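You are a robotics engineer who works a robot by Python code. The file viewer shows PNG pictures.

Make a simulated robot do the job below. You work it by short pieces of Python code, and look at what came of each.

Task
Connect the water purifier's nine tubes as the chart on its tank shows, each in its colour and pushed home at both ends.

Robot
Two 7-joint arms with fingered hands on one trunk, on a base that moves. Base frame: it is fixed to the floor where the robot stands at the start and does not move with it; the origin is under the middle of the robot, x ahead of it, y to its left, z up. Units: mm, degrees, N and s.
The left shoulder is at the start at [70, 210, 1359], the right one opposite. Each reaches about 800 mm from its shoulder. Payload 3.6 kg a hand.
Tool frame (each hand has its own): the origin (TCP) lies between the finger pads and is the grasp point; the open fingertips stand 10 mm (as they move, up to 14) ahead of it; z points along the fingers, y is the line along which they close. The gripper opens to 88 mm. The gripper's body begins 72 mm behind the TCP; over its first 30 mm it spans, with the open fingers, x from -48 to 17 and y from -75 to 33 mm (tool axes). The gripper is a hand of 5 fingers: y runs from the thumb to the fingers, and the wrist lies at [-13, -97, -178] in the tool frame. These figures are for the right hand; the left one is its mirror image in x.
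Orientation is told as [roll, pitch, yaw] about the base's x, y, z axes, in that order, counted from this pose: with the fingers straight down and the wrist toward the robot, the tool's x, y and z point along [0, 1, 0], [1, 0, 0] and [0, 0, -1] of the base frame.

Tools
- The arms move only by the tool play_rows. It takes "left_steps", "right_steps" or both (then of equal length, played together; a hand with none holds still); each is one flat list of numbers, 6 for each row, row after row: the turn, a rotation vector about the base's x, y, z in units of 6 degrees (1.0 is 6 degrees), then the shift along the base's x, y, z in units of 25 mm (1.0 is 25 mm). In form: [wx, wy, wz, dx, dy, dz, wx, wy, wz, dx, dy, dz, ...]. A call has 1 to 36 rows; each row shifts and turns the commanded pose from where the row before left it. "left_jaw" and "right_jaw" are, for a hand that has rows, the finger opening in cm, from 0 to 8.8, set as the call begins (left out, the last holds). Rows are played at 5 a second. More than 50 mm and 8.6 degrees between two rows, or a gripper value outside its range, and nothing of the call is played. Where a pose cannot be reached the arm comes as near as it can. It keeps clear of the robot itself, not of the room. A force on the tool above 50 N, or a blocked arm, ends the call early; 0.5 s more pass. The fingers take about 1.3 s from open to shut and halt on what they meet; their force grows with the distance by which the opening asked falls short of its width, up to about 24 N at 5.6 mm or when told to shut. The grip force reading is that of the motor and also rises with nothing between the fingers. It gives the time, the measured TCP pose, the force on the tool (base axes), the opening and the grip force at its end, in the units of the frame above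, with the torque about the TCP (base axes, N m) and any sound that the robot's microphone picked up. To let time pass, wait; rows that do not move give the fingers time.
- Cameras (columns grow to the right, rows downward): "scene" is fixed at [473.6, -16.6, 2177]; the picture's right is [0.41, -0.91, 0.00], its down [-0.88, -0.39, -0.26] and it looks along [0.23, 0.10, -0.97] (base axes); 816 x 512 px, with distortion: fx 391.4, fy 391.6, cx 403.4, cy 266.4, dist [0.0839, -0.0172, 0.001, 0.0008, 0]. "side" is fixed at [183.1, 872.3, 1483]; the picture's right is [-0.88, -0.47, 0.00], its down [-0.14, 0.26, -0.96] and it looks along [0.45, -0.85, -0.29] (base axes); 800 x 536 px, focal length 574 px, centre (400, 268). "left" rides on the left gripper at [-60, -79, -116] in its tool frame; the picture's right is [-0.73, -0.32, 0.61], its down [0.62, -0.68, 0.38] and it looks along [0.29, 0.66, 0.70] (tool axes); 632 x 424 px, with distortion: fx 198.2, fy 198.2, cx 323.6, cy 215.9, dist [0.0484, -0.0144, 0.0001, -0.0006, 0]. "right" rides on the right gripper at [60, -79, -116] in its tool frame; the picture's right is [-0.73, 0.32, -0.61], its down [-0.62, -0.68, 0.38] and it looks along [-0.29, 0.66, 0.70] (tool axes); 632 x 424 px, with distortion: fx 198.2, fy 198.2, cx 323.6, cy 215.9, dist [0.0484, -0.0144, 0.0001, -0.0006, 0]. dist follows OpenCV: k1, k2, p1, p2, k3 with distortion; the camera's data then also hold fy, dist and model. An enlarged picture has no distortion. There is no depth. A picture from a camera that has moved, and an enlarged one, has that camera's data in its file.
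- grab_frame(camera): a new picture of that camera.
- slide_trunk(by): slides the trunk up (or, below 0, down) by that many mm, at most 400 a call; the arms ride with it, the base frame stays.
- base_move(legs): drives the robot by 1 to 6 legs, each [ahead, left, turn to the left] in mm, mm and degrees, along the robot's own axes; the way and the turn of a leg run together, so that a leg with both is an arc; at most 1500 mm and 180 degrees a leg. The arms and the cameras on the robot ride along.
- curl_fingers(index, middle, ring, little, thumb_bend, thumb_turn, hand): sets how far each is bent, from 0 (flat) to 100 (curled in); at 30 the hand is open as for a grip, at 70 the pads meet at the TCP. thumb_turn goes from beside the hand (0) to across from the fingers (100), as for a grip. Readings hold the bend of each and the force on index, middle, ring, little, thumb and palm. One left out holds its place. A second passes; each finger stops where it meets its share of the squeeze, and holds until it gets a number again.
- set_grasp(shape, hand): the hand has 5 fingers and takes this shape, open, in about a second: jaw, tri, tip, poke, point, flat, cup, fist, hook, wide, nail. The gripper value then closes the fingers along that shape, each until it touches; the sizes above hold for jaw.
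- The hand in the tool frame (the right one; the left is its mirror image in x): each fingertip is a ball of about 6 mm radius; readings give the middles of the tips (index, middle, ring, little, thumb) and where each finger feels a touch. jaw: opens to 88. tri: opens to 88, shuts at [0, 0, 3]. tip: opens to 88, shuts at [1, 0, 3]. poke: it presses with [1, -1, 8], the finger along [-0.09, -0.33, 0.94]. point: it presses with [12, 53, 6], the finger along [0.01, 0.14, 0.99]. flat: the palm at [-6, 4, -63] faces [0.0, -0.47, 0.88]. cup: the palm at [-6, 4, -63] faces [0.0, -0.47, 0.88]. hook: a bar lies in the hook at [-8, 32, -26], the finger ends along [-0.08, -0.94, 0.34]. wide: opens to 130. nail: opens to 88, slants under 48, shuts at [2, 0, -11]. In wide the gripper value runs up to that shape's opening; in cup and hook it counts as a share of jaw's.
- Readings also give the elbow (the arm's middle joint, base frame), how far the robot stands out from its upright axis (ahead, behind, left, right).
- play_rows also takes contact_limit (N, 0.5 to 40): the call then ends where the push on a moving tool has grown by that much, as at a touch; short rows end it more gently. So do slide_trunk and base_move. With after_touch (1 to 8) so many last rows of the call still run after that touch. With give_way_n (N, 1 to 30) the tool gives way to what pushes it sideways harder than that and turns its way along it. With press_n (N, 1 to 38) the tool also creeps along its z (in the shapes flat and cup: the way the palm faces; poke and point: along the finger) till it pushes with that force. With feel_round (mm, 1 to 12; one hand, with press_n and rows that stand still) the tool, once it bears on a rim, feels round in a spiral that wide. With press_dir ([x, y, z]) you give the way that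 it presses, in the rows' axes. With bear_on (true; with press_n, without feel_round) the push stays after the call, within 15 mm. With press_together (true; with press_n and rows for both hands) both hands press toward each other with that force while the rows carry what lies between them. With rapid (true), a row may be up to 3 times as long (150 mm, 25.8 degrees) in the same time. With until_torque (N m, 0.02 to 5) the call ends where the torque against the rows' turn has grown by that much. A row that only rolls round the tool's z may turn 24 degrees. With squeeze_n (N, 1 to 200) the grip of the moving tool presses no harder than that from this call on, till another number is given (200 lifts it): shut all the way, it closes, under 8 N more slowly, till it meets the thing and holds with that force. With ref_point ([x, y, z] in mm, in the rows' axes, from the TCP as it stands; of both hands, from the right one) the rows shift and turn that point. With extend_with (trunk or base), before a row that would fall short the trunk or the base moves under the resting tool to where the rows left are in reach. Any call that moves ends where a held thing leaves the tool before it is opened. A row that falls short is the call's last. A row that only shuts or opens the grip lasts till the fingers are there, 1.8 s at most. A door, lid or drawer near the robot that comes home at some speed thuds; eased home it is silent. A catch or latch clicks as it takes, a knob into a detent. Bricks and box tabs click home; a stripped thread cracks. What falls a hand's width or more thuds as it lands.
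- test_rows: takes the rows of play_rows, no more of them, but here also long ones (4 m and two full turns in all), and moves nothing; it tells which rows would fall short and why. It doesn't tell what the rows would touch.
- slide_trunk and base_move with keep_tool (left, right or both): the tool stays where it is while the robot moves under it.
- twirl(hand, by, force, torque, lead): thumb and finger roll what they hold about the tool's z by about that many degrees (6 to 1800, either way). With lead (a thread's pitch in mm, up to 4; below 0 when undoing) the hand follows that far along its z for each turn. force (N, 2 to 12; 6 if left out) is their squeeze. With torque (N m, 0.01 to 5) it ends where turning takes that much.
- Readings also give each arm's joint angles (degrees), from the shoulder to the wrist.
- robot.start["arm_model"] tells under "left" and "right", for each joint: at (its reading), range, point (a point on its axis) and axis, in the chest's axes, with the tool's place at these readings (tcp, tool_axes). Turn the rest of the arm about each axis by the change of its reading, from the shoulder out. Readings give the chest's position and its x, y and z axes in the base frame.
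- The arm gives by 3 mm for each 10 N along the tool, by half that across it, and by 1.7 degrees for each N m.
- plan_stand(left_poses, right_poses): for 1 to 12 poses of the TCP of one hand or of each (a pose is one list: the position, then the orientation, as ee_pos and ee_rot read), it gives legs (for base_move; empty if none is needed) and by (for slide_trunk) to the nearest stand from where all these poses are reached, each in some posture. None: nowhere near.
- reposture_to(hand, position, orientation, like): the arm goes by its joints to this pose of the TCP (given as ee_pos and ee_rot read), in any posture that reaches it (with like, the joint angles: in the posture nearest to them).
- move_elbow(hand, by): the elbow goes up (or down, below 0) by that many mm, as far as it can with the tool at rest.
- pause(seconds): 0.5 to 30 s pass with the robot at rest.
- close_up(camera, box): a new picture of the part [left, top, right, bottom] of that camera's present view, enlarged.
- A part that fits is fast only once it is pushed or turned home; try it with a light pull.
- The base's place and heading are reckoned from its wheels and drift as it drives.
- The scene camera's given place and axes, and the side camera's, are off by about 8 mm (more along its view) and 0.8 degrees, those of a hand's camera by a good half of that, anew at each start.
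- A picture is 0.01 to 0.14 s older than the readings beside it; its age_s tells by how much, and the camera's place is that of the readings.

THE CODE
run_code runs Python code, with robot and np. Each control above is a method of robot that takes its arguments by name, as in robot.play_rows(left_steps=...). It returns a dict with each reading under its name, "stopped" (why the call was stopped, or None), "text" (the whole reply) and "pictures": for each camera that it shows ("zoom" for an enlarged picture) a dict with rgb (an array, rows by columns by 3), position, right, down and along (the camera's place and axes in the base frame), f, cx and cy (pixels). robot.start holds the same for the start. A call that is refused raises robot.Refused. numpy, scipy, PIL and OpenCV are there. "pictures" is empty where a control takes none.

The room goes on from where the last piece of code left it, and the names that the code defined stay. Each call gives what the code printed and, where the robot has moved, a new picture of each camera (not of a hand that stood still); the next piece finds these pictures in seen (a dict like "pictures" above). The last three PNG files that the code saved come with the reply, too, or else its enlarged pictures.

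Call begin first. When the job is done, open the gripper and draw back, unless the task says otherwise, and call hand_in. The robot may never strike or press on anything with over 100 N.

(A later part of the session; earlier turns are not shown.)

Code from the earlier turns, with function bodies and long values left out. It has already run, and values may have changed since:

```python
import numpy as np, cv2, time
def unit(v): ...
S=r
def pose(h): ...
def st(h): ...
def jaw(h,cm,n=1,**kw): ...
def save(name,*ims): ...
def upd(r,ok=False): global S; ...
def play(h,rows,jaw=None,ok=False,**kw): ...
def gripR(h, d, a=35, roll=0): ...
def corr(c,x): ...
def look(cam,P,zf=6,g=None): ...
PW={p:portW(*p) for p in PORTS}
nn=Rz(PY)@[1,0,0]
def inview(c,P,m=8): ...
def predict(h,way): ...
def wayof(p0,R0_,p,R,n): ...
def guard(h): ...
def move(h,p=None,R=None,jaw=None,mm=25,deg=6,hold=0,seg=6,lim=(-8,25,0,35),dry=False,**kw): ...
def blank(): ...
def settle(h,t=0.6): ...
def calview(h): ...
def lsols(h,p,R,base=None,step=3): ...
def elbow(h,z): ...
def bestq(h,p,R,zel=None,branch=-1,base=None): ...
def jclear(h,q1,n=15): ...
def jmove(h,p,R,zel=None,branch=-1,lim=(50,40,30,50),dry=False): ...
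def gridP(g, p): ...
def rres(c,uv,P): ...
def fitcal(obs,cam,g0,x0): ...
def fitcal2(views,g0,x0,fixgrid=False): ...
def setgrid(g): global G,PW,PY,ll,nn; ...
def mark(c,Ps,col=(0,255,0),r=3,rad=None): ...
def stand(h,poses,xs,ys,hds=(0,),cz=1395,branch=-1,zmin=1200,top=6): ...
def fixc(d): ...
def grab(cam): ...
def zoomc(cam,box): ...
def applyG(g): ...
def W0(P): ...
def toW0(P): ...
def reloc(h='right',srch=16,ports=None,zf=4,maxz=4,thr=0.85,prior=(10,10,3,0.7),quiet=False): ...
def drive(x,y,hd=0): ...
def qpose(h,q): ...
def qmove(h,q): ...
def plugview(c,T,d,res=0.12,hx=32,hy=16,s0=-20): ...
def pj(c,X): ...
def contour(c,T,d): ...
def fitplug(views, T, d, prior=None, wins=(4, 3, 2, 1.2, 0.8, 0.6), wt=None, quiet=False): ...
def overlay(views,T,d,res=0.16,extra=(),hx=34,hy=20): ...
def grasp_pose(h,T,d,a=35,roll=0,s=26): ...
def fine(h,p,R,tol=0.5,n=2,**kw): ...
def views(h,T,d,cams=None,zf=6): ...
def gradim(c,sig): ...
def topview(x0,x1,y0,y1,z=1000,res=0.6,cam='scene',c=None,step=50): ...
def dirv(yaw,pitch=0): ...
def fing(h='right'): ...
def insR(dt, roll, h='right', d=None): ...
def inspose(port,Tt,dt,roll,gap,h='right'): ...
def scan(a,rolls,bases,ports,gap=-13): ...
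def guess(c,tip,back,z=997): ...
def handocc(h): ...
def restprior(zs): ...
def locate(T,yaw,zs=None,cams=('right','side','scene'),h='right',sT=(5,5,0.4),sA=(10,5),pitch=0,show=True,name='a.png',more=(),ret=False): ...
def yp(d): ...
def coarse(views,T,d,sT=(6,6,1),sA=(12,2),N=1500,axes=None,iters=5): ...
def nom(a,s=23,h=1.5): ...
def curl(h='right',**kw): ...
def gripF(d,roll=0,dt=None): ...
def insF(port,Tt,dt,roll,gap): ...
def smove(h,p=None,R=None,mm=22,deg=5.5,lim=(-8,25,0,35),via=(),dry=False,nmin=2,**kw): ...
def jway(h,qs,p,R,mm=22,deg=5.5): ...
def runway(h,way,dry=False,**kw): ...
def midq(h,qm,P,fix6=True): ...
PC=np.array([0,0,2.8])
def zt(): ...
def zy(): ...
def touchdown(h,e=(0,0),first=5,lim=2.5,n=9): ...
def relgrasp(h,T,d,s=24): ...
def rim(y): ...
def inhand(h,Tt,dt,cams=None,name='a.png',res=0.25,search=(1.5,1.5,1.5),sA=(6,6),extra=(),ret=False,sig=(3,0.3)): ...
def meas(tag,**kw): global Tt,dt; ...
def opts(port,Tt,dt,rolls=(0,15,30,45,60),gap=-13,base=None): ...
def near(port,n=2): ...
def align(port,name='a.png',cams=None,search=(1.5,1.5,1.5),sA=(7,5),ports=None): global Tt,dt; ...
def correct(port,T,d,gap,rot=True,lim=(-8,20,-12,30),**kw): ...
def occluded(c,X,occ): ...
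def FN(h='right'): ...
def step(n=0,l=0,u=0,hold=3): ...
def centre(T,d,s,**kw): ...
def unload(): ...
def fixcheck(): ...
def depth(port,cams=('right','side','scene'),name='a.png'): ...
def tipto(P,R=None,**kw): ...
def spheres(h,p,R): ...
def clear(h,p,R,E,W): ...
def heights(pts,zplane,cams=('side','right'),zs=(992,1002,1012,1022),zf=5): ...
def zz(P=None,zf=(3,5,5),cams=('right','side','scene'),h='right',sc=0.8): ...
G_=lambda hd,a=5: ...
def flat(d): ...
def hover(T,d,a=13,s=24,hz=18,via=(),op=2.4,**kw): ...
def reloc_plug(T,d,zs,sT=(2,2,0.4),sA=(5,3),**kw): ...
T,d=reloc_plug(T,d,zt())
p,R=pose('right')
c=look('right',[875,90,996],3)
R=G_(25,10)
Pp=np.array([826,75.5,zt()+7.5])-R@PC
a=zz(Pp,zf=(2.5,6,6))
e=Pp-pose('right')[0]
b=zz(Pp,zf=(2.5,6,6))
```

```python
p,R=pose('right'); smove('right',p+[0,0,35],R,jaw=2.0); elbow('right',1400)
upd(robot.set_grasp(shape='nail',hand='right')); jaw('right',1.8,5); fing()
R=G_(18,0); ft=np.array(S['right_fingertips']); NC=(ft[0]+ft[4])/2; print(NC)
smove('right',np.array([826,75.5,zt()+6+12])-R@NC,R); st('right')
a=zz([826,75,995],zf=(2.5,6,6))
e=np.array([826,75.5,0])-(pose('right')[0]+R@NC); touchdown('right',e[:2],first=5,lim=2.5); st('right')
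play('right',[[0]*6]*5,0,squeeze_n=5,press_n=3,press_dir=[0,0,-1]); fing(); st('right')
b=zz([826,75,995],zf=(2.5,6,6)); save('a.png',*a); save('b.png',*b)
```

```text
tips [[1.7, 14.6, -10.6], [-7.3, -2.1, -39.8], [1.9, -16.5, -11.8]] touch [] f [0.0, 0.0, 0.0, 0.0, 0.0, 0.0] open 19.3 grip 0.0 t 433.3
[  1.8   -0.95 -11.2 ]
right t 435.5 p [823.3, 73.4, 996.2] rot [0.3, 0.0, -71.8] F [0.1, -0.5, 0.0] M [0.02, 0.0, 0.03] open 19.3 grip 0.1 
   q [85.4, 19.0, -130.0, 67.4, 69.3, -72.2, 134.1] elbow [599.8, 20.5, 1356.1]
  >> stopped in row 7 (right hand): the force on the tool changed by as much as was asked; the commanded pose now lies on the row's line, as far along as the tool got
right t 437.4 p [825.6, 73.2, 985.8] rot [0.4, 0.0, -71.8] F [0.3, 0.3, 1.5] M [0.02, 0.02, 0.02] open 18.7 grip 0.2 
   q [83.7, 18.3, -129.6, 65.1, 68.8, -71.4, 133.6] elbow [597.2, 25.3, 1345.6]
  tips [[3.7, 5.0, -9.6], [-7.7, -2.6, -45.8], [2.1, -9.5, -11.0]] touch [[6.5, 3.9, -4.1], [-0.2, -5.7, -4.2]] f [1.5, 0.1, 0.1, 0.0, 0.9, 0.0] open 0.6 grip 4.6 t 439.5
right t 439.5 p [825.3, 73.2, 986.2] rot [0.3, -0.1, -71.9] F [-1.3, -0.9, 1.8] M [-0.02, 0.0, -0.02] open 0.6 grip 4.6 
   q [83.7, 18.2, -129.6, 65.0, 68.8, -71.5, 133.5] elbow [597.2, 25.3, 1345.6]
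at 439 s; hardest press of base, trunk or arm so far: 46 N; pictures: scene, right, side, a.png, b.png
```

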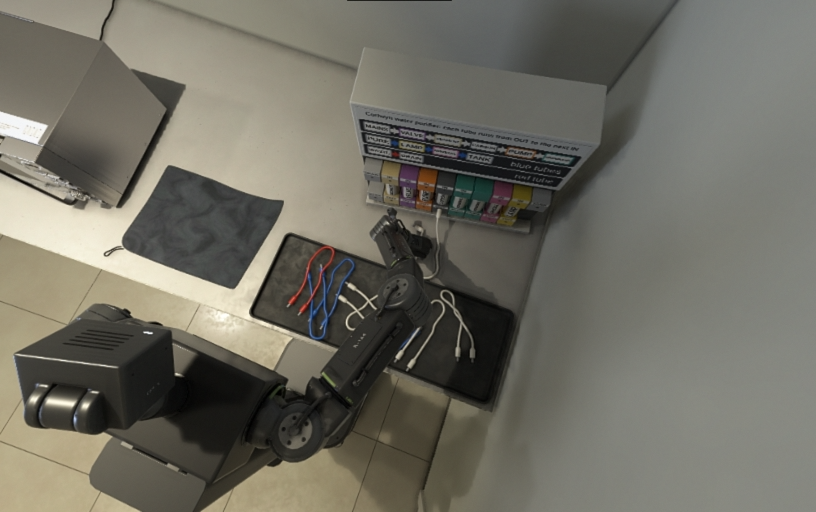

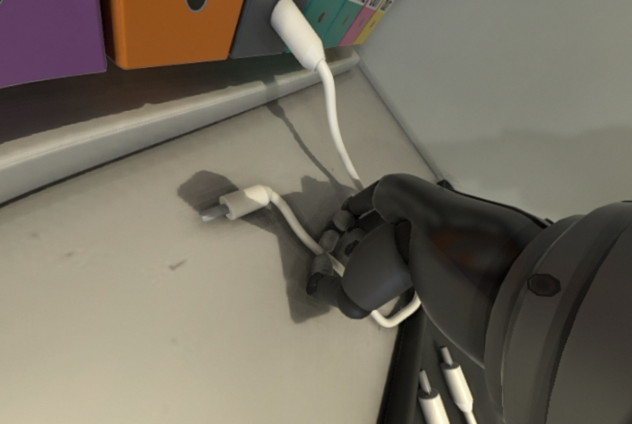

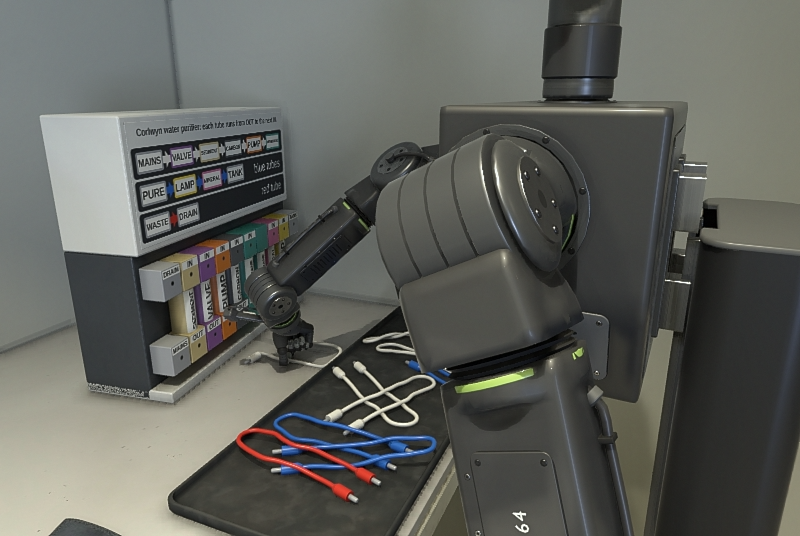

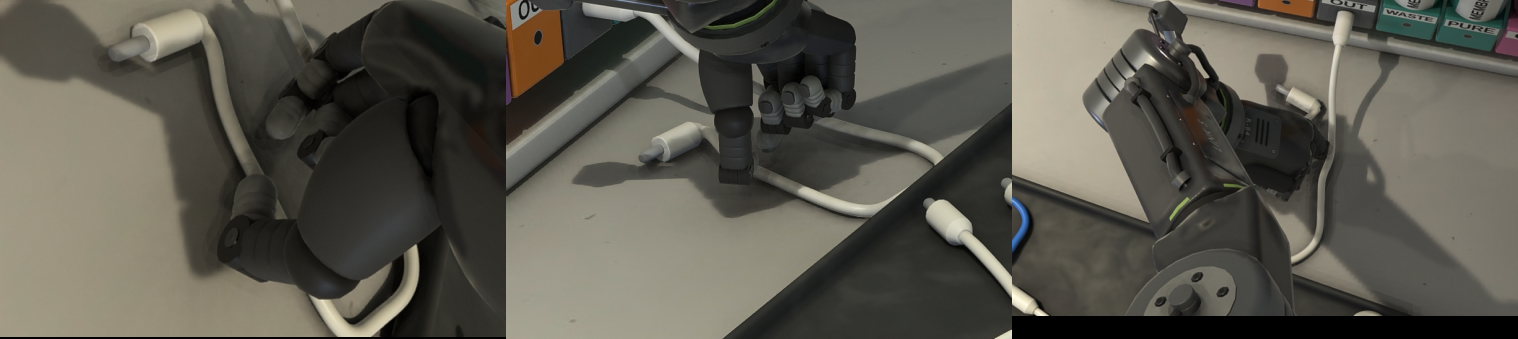

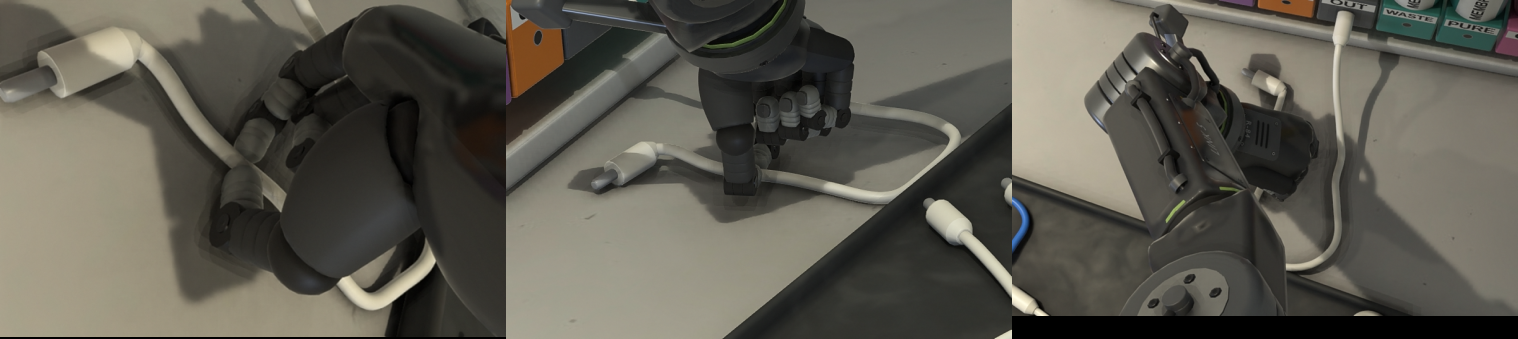

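```python
p,R=pose('right'); root=PW['B',4]-nn*28
smove('right',[800,260,995],G_(100,0),via=[(p+[0,0,7],R),((805,160,995),G_(65,0))]); st('right'); fing()
a=zz([820,220,1000],zf=(1.3,3,3.5))
u=flat(pose('right')[0]-root)
play('right',[[0,0,0,*(u*8/25)]]*14,contact_limit=2.5,ok=True); st('right'); fing(); print(np.linalg.norm(pose('right')[0]+[0,0,10]-root))
b=zz([820,260,1000],zf=(1.3,3,3)); save('a.png',*a); save('b.png',*b)
```

```text
right t 443.7 p [800.1, 259.7, 995.5] rot [0.2, 0.4, 9.7] F [0.0, -1.0, -0.2] M [0.02, -0.01, 0.02] open 0.2 grip 4.8 
   q [83.7, 18.9, -124.0, 85.4, 38.2, -44.0, 92.4] elbow [598.2, 23.8, 1349.4]
  tips [[3.7, 5.0, -9.6], [-7.0, -2.3, -48.1], [2.1, -9.5, -11.0]] touch [] f [0.0, 0.1, 0.0, 0.1, 0.0, 0.1] open 0.2 grip 4.8 t 443.7
  >> stopped in row 13 (right hand): the force on the tool changed by as much as was asked; the commanded pose now lies on the row's line, as far along as the tool got
right t 448.4 p [755.7, 337.2, 995.2] rot [0.3, 0.6, 9.8] F [2.4, -1.2, -0.1] M [-0.02, 0.0, 0.01] open 0.1 grip 4.8 
   q [79.0, 11.1, -118.3, 88.0, 35.4, -56.0, 96.7] elbow [602.3, 66.0, 1326.0]
  tips [[3.7, 5.0, -9.6], [-7.0, -2.3, -48.1], [2.1, -9.5, -11.0]] touch [] f [0.1, 0.0, 0.0, 0.1, 0.0, 0.1] open 0.1 grip 4.8 t 448.4
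332.16059512203196
at 448 s; hardest press of base, trunk or arm so far: 46 N; pictures: scene, right, side, a.png, b.png
```

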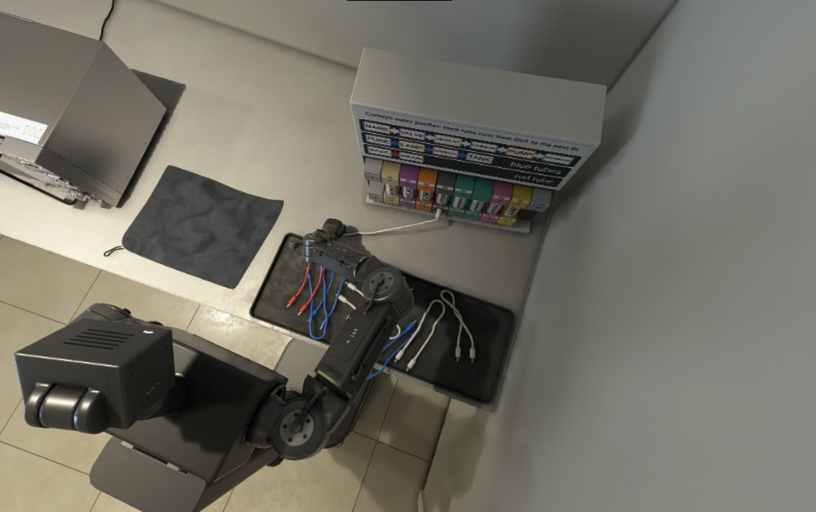

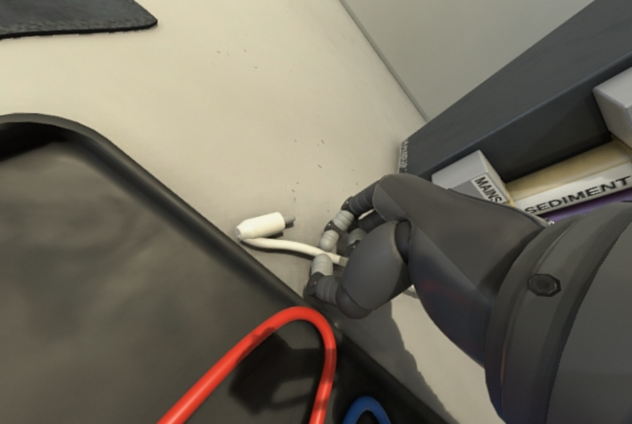

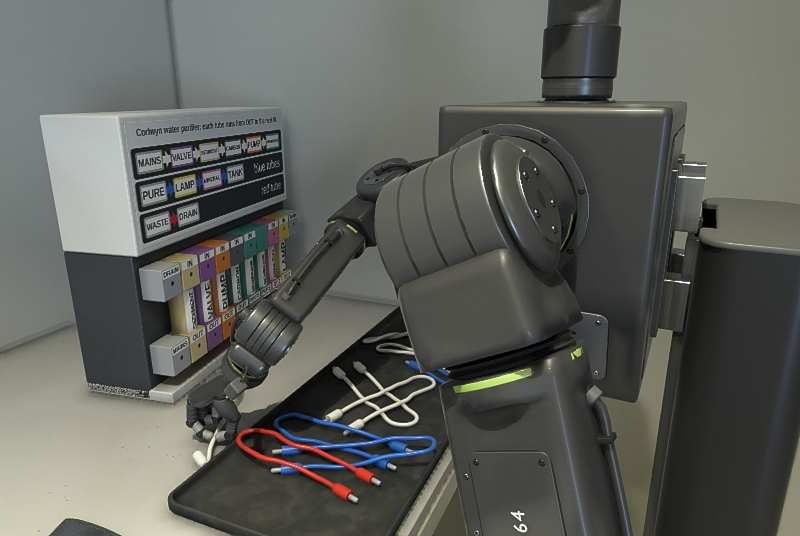

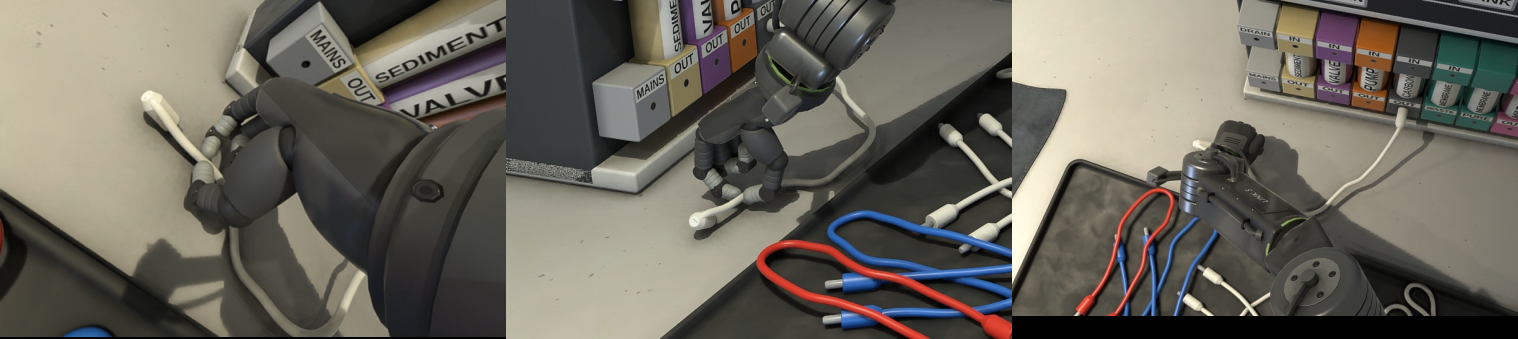

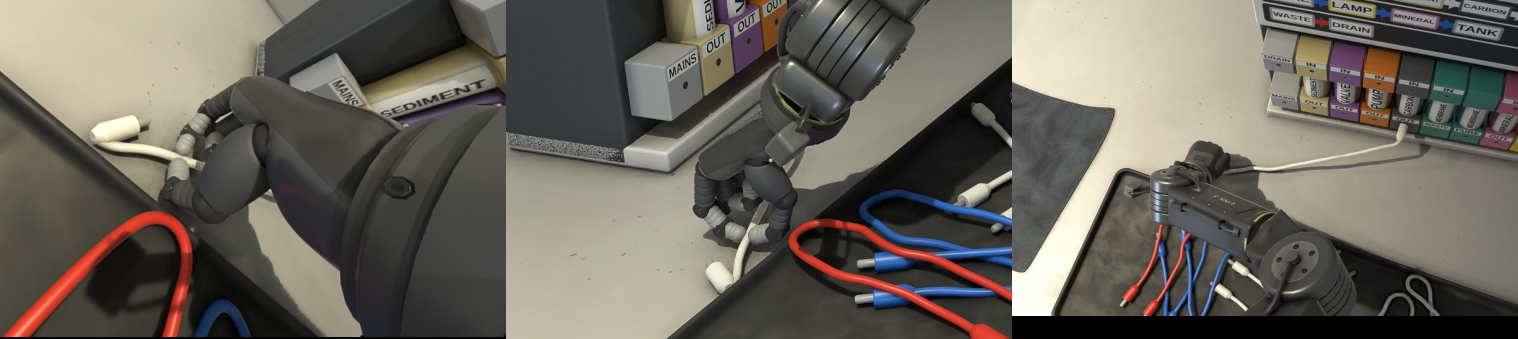

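```python
p,R=pose('right')
smove('right',[795,295,1065],G_(90,0),via=[(p+[15,-8,15],R)]); a=zz([800,330,1030],zf=(1.5,4,4))
smove('right',[800,235,989],G_(80,0),via=[((797,280,1025),G_(85,0)),((799,255,997),G_(82,0))],mm=12); st('right'); fing()
b=zz([810,270,1000],zf=(1.5,4,4))
jaw('right',1.6,3); jaw('right',3.0,3); smove('right',pose('right')[0]+[0,0,70],mm=15)
c=zz([810,230,1000],zf=(1.2,3,3))
save('a.png',*a); save('b.png',*b); save('c.png',*c)
```

```text
off target by 3.0 mm 0.3 deg [ 2.5 -1.7  0.2]
right t 454.1 p [802.5, 233.3, 989.2] rot [-0.3, 0.0, -10.1] F [-0.7, 0.0, -1.0] M [-0.01, 0.04, 0.0] open 0.1 grip 5.6 
   q [76.3, 21.0, -114.0, 85.0, 35.5, -61.1, 101.2] elbow [588.6, 12.5, 1316.1]
  tips [[4.4, 4.2, -8.7], [-7.0, -2.3, -48.1], [2.1, -9.5, -11.0]] touch [] f [0.1, 0.0, 0.0, 0.0, 0.0, 0.0] open 0.1 grip 5.6 t 454.1
at 459 s; hardest press of base, trunk or arm so far: 46 N; pictures: scene, right, side, a.png, b.png, c.png
```

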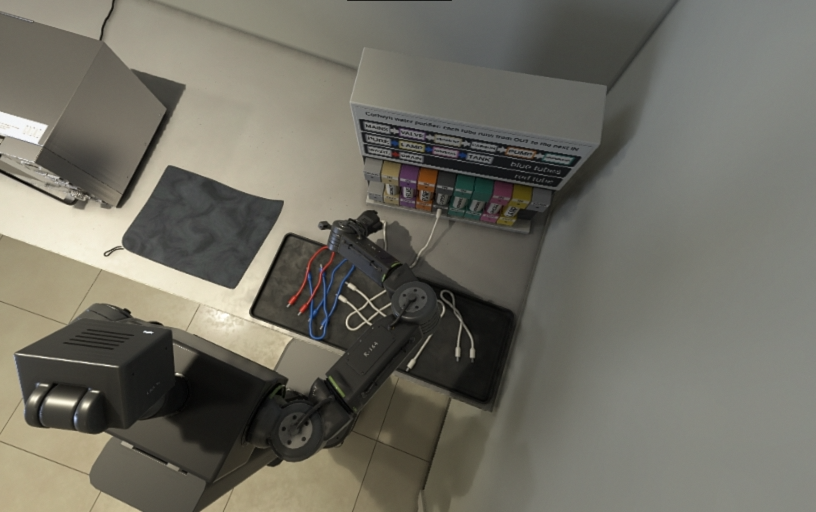

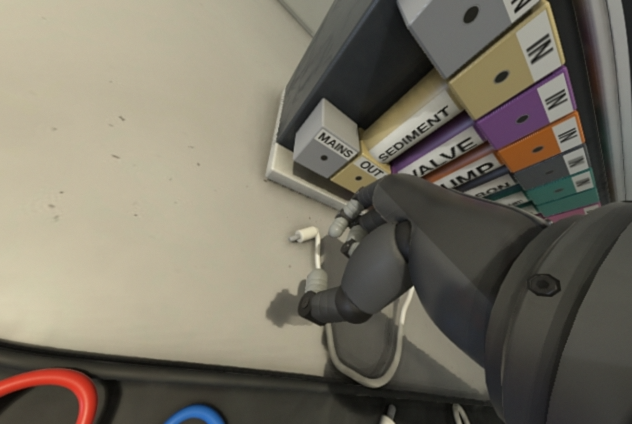

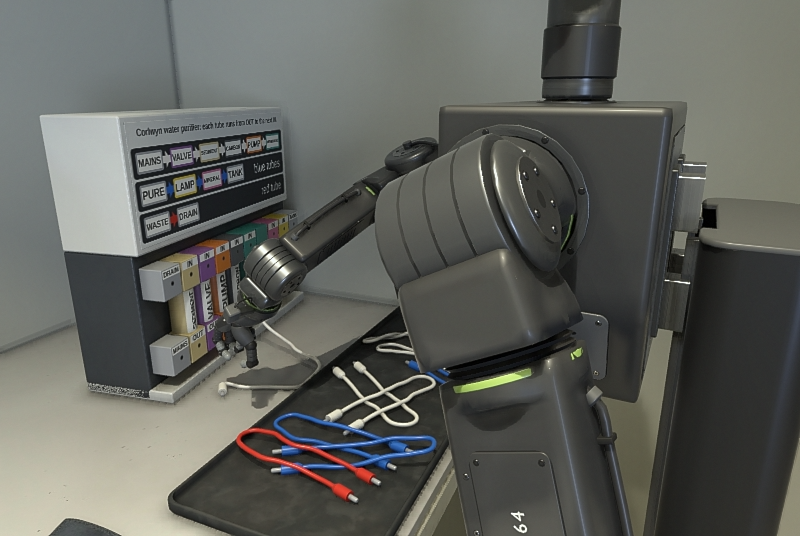

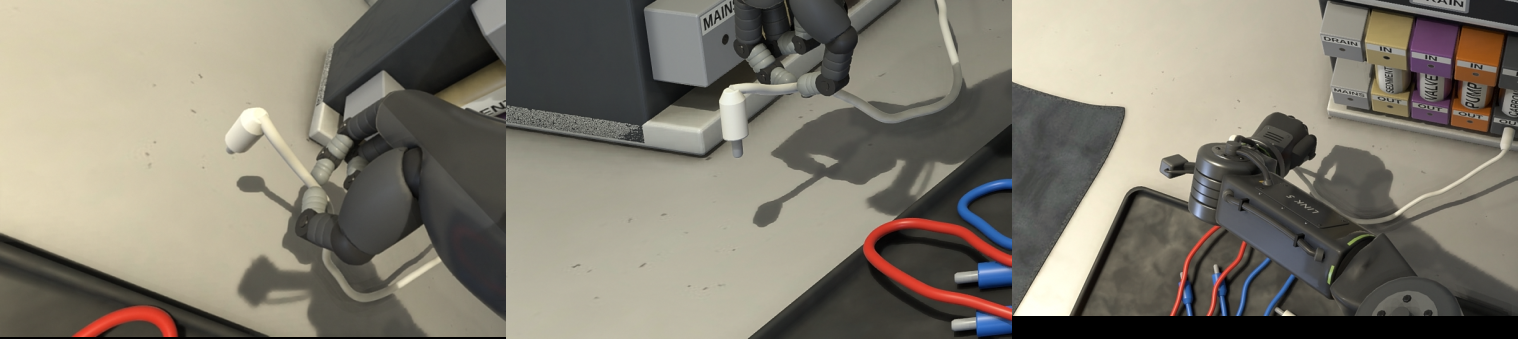

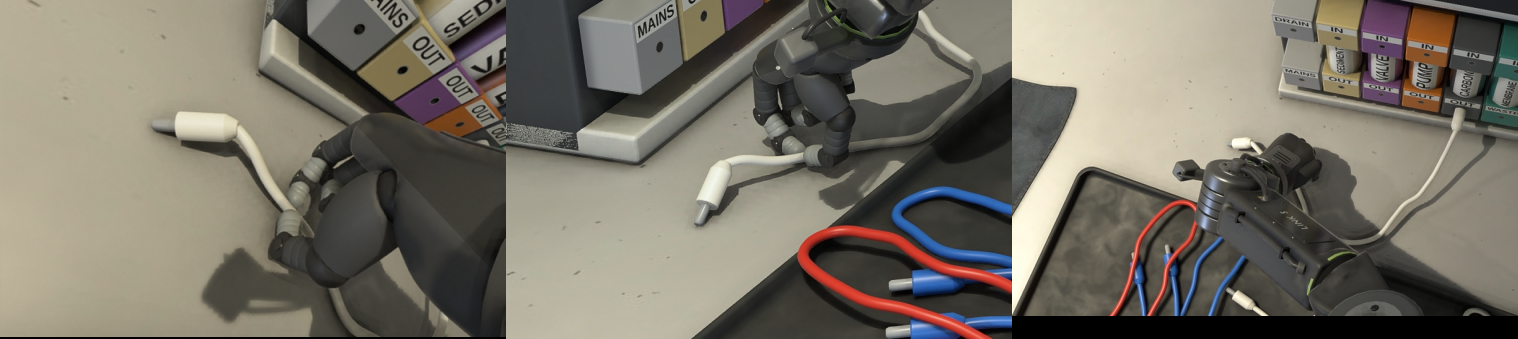

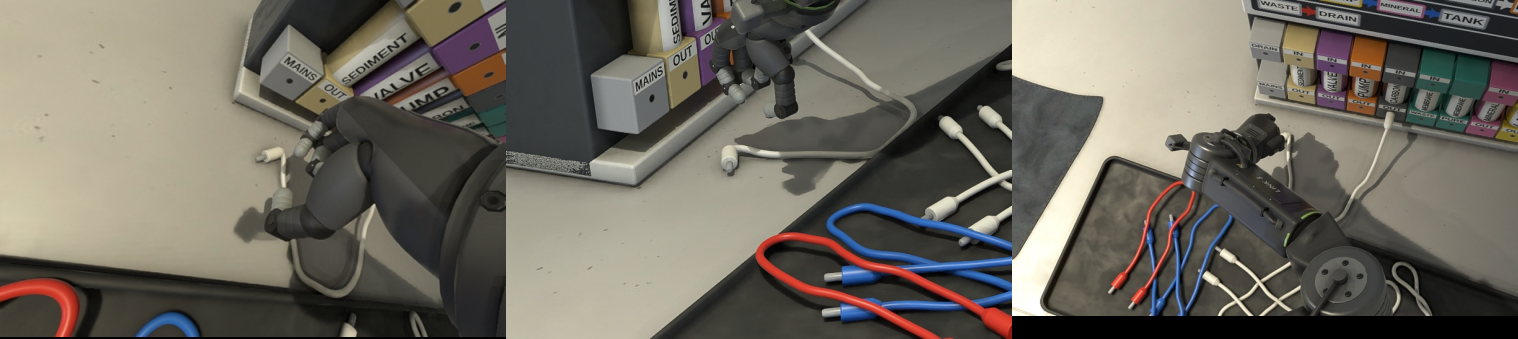

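```python
upd(robot.set_grasp(shape='tri',hand='right')); jaw('right',2.4,4)
c=look('right',[855,235,996],3); save('c.png',topview(790,930,160,300,z=996,res=0.25,c=c,step=20))
```

```text
at 462 s; hardest press of base, trunk or arm so far: 46 N; pictures: scene, right, side, c.png
```

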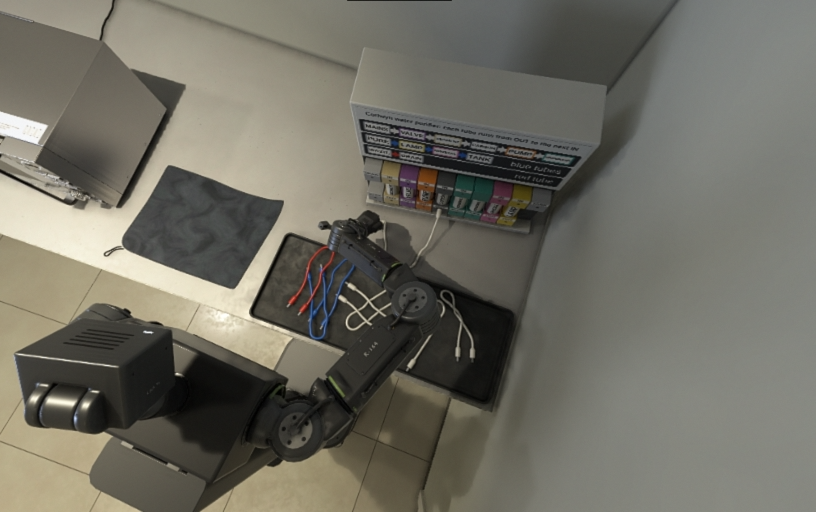

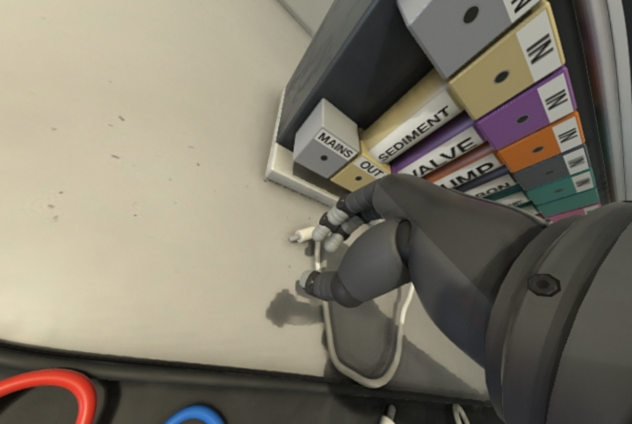

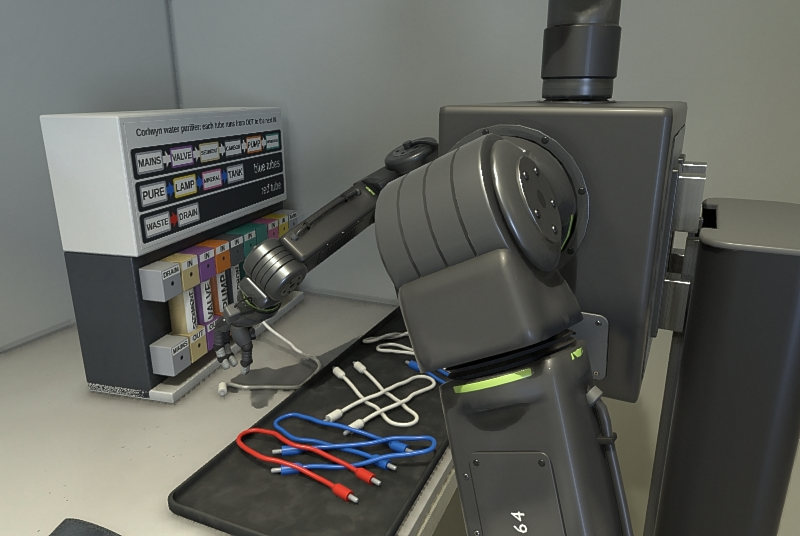

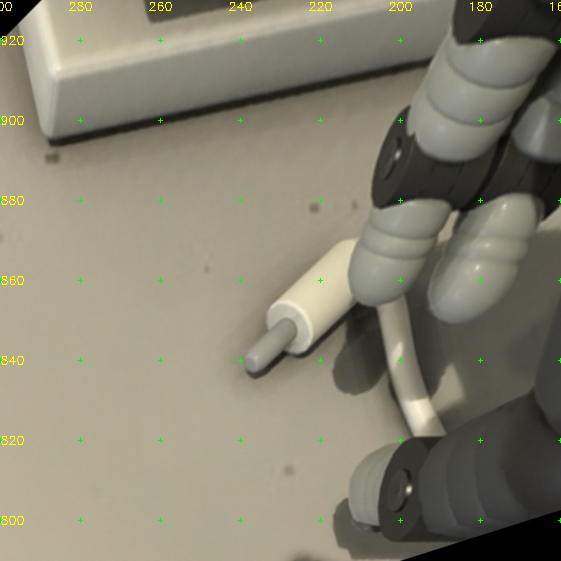

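```python
NC=np.array([1.8,-0.95,-11.2])
def npinch(P,hd,op=1.8,a=0,via=(),zs=None):
    zs=zt() if zs is None else zs
    R=G_(hd,a); P=np.array([P[0],P[1],zs+6.0]); p=P-R@NC+[0,0,13]
    if S['right_shape']!='nail': upd(robot.set_grasp(shape='nail',hand='right'))
    smove('right',p+[0,0,30],R,via=via,jaw=op); r=smove('right',p,R,contact_limit=4)
    e=P-(pose('right')[0]+R@NC); touchdown('right',e[:2],first=5,lim=2.5)
    play('right',[[0]*6]*5,0,squeeze_n=5,press_n=3,press_dir=[0,0,-1]); fing()
def laydown(Pe,hd,pdir=90,via=(),zs=None):
    zs=zt() if zs is None else zs
    R=G_(hd,0); Pe=np.array([Pe[0],Pe[1],zs+1.5]); u=dirv(pdir)
    smove('right',Pe+u*62+[0,0,55],R,via=via); settle('right',0.5); im=zz(Pe+u*60+[0,0,10],zf=(1.5,4,4))
    smove('right',Pe,R,via=[(Pe+u*55+[0,0,36],R),(Pe+u*20+[0,0,7],R)],mm=12)
    jaw('right',1.6,2); jaw('right',3.2,3); smove('right',pose('right')[0]+[0,0,80],mm=15); return im
npinch((816,194),25)
p,R=pose('right')
a=laydown((775,108),65,via=[(p+[-3,0,30],R)])
upd(robot.set_grasp(shape='tri',hand='right')); jaw('right',2.4,2)
c=look('right',[800,170,996],2.5); save('a.png',*a); save('c.png',topview(730,900,90,260,z=996,res=0.3,c=c,step=20),topview(730,900,90,260,z=996,res=0.3,c=look('side',[800,170,996],5),step=20))
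```

```text
>> stopped in row 8 (right hand): the force on the tool changed by as much as was asked; the commanded pose now lies on the row's line, as far along as the tool got
  tips [[4.5, 5.3, -10.6], [-7.7, -3.6, -48.4], [3.6, -9.8, -10.7]] touch [[6.8, 1.8, -4.0], [-1.0, -5.0, -3.9]] f [1.4, 0.0, 0.0, 0.0, 0.7, 0.1] open 0.1 grip 4.9 t 471.8
  off target by 3.9 mm 0.4 deg [-0.5 -0.2 -3.9]
at 487 s; hardest press of base, trunk or arm so far: 46 N; pictures: scene, right, side, a.png, c.png
```

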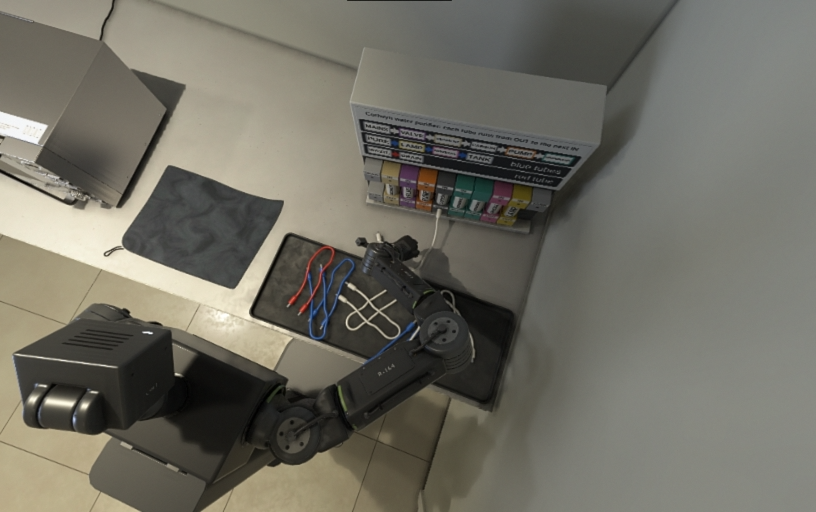

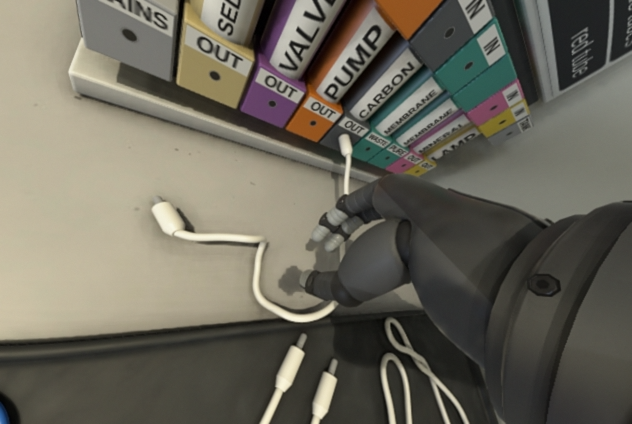

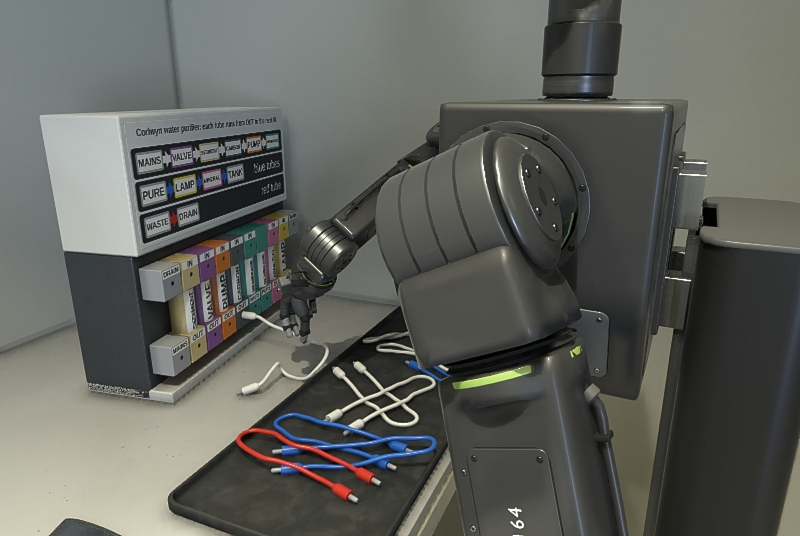

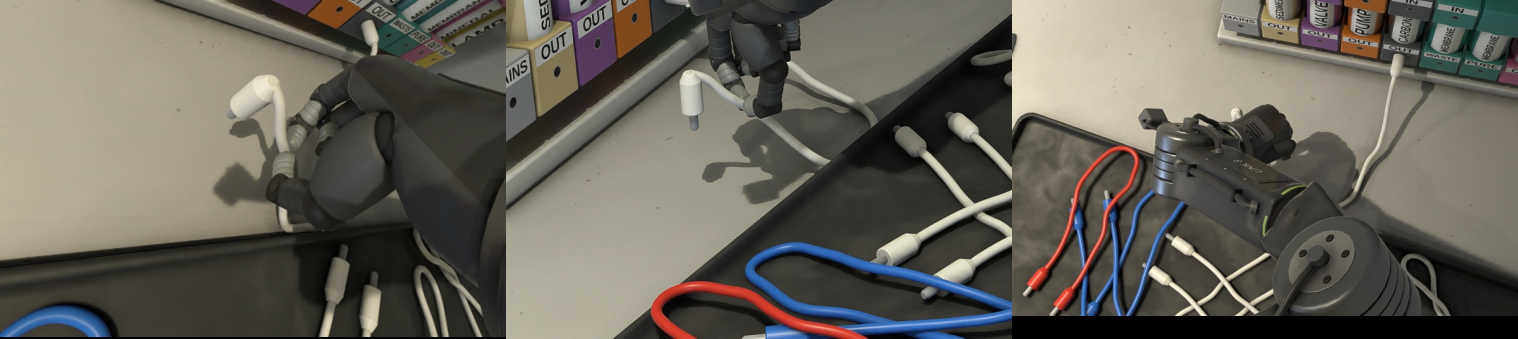

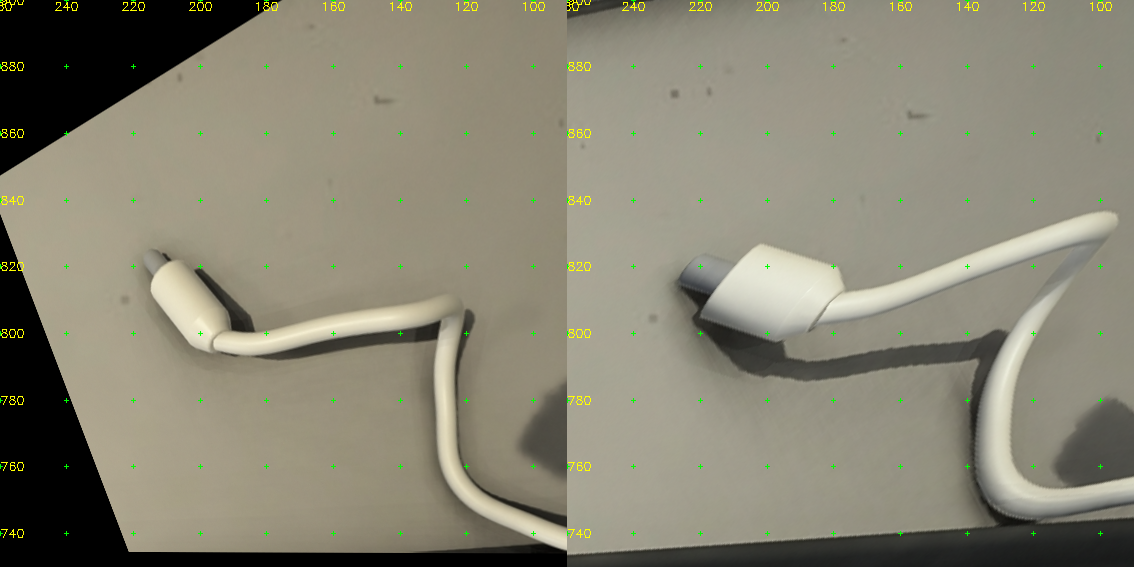

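```python
T,d=locate([824,215,996],42,zt()+0.5,sT=(3,3,0.7),sA=(10,6))
hover(T,d); st('right')
T,d=reloc_plug(T,d,None,name='b.png'); print(relgrasp('right',T,d))
save('c.png',*zz(T-d*24,zf=(2.5,6,6)))
```

```text
fit T [827.09 216.49 990.44] d [ 0.77  0.54 -0.34] yaw 35.2 pitch -19.9 ['right 41/51/65', 'side 70/70/73', 'scene 41/49/67']
right t 490.0 p [807.2, 204.6, 1021.1] rot [12.9, -2.0, -55.0] F [0.1, 0.1, 0.7] M [-0.01, -0.02, 0.01] open 23.5 grip 0.1 
   q [84.7, 15.5, -123.2, 85.6, 48.0, -76.4, 148.1] elbow [604.0, 39.6, 1354.8]
fit T [827.01 215.04 990.19] d [ 0.77  0.53 -0.36] yaw 34.3 pitch -20.9 ['right 56/56/75', 'side 46/52/73', 'scene 0/0/67']
[-5.2   1.75 19.  ]
at 490 s; hardest press of base, trunk or arm so far: 46 N; pictures: scene, right, side, a.png, b.png, c.png
```

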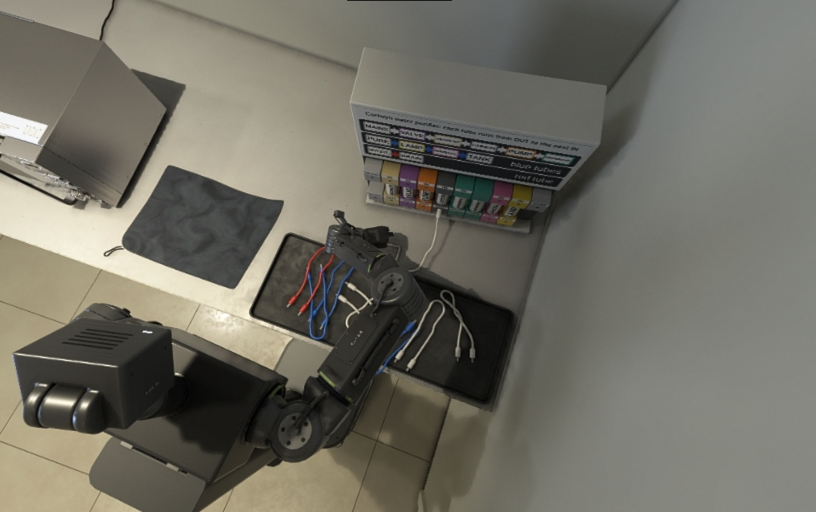

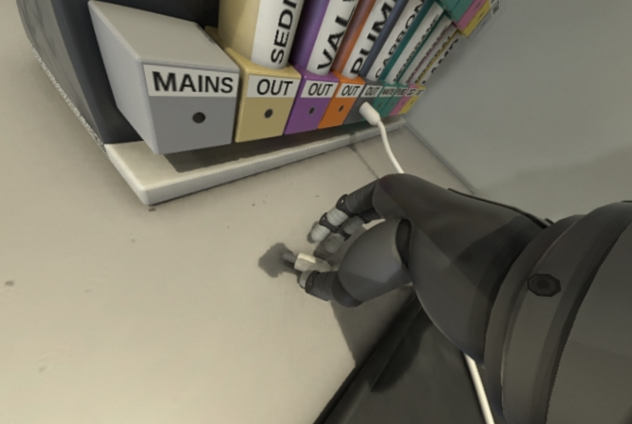

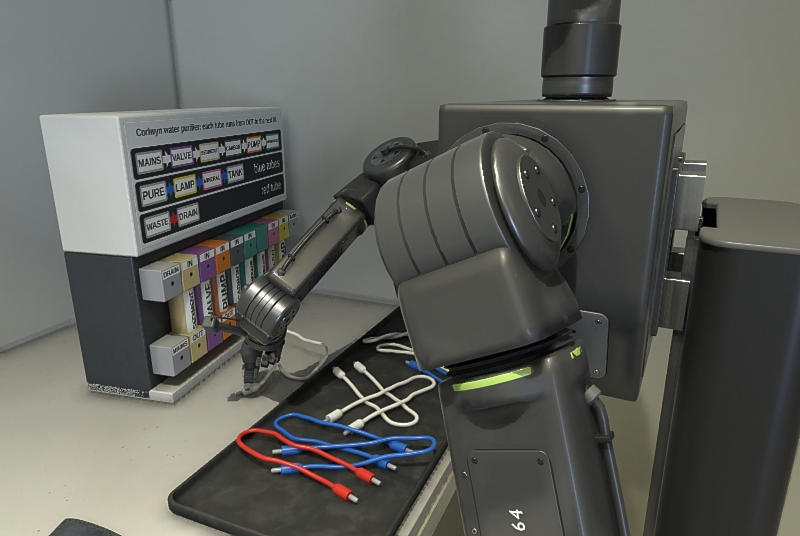

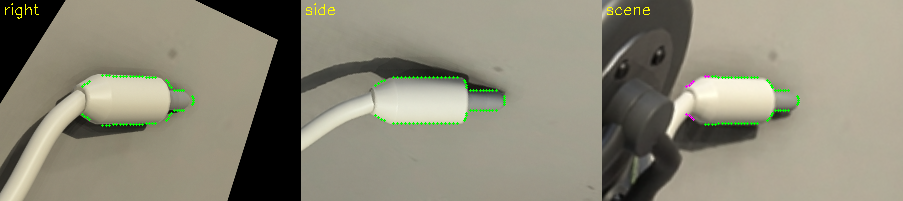

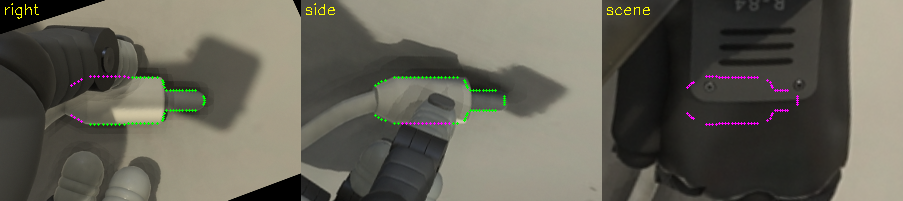

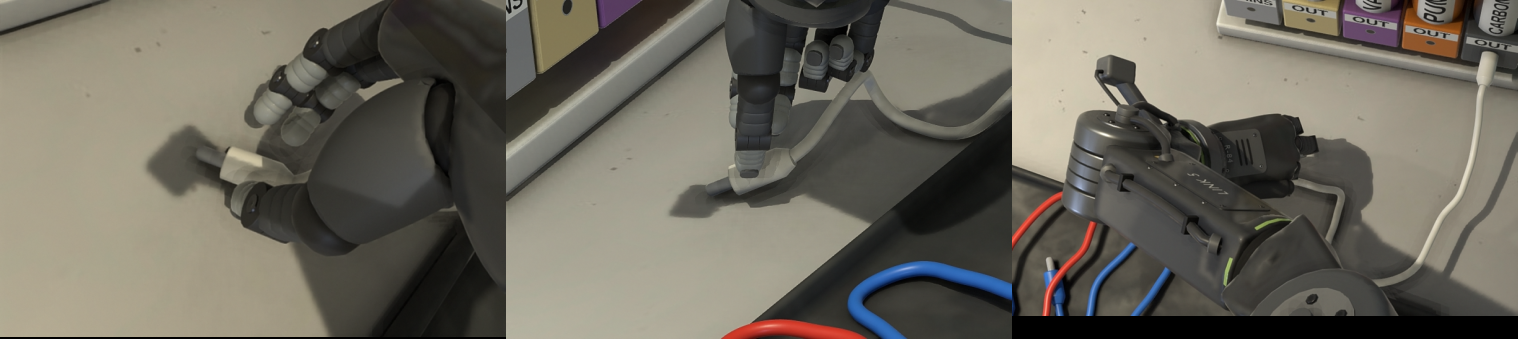

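```python
R=gripR('right',flat(d),24,-1); C=T-d*24
smove('right',C-R@PC+[0,0,9],R,jaw=2.2); 
p,R=pose('right'); e=C-(p+R@PC); print(e)
touchdown('right',e[:2],first=5,lim=2,n=5); print(relgrasp('right',T,d), (pose('right')[0]+R@PC)[2]-C[2])
play('right',[[0]*6]*4,0,squeeze_n=8); fing()
p,R=pose('right'); Tt=R.T@(T-p); dt=R.T@d
im=meas('shut'); 
smove('right',p+[0,0,25],R); im2=meas('lift'); save('a.png',np.vstack([im,im2]))
```

```text
[-0.98 -1.59 -8.47]
  >> stopped in row 4 (right hand): the force on the tool changed by as much as was asked; the commanded pose now lies on the row's line, as far along as the tool got
[ 1.11 -0.83  2.52] 1.874786748128372
  tips [[7.3, 7.7, 4.4], [-6.8, 9.4, 4.3], [0.6, -10.7, 3.3]] touch [[7.3, 3.6, 5.7], [-6.5, 6.1, 3.9], [-1.0, -7.6, 3.8]] f [5.0, 5.0, 0.0, 0.0, 8.7, 0.0] open 4.9 grip 7.8 t 494.6
shut t 494.6 grip 7.8 [5.0, 5.0, 0.0, 0.0, 8.7, 0.0]
fit T [828.71 212.31 994.08] d [ 0.87  0.49 -0.03] yaw 29.6 pitch -1.7 ['right 23/29/77', 'side 45/49/75', 'scene 5/5/73']
  in hand: tip [18.54  2.57 19.33] a 25.6 skew 4.7 s 24.0 y 0.6 deep -6.9
lift t 495.6 grip 8.1 [3.2, 4.7, 0.0, 0.0, 7.6, 0.0]
fit T [ 828.02  212.94 1015.43] d [ 0.84  0.53 -0.1 ] yaw 32.0 pitch -5.5 ['right 19/28/75', 'side 47/51/75', 'scene 4/5/71']
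  in hand: tip [16.6   1.43 22.07] a 29.4 skew 2.3 s 24.0 y 0.5 deep -8.7
at 496 s; hardest press of base, trunk or arm so far: 46 N; pictures: scene, right, side, a.png
```

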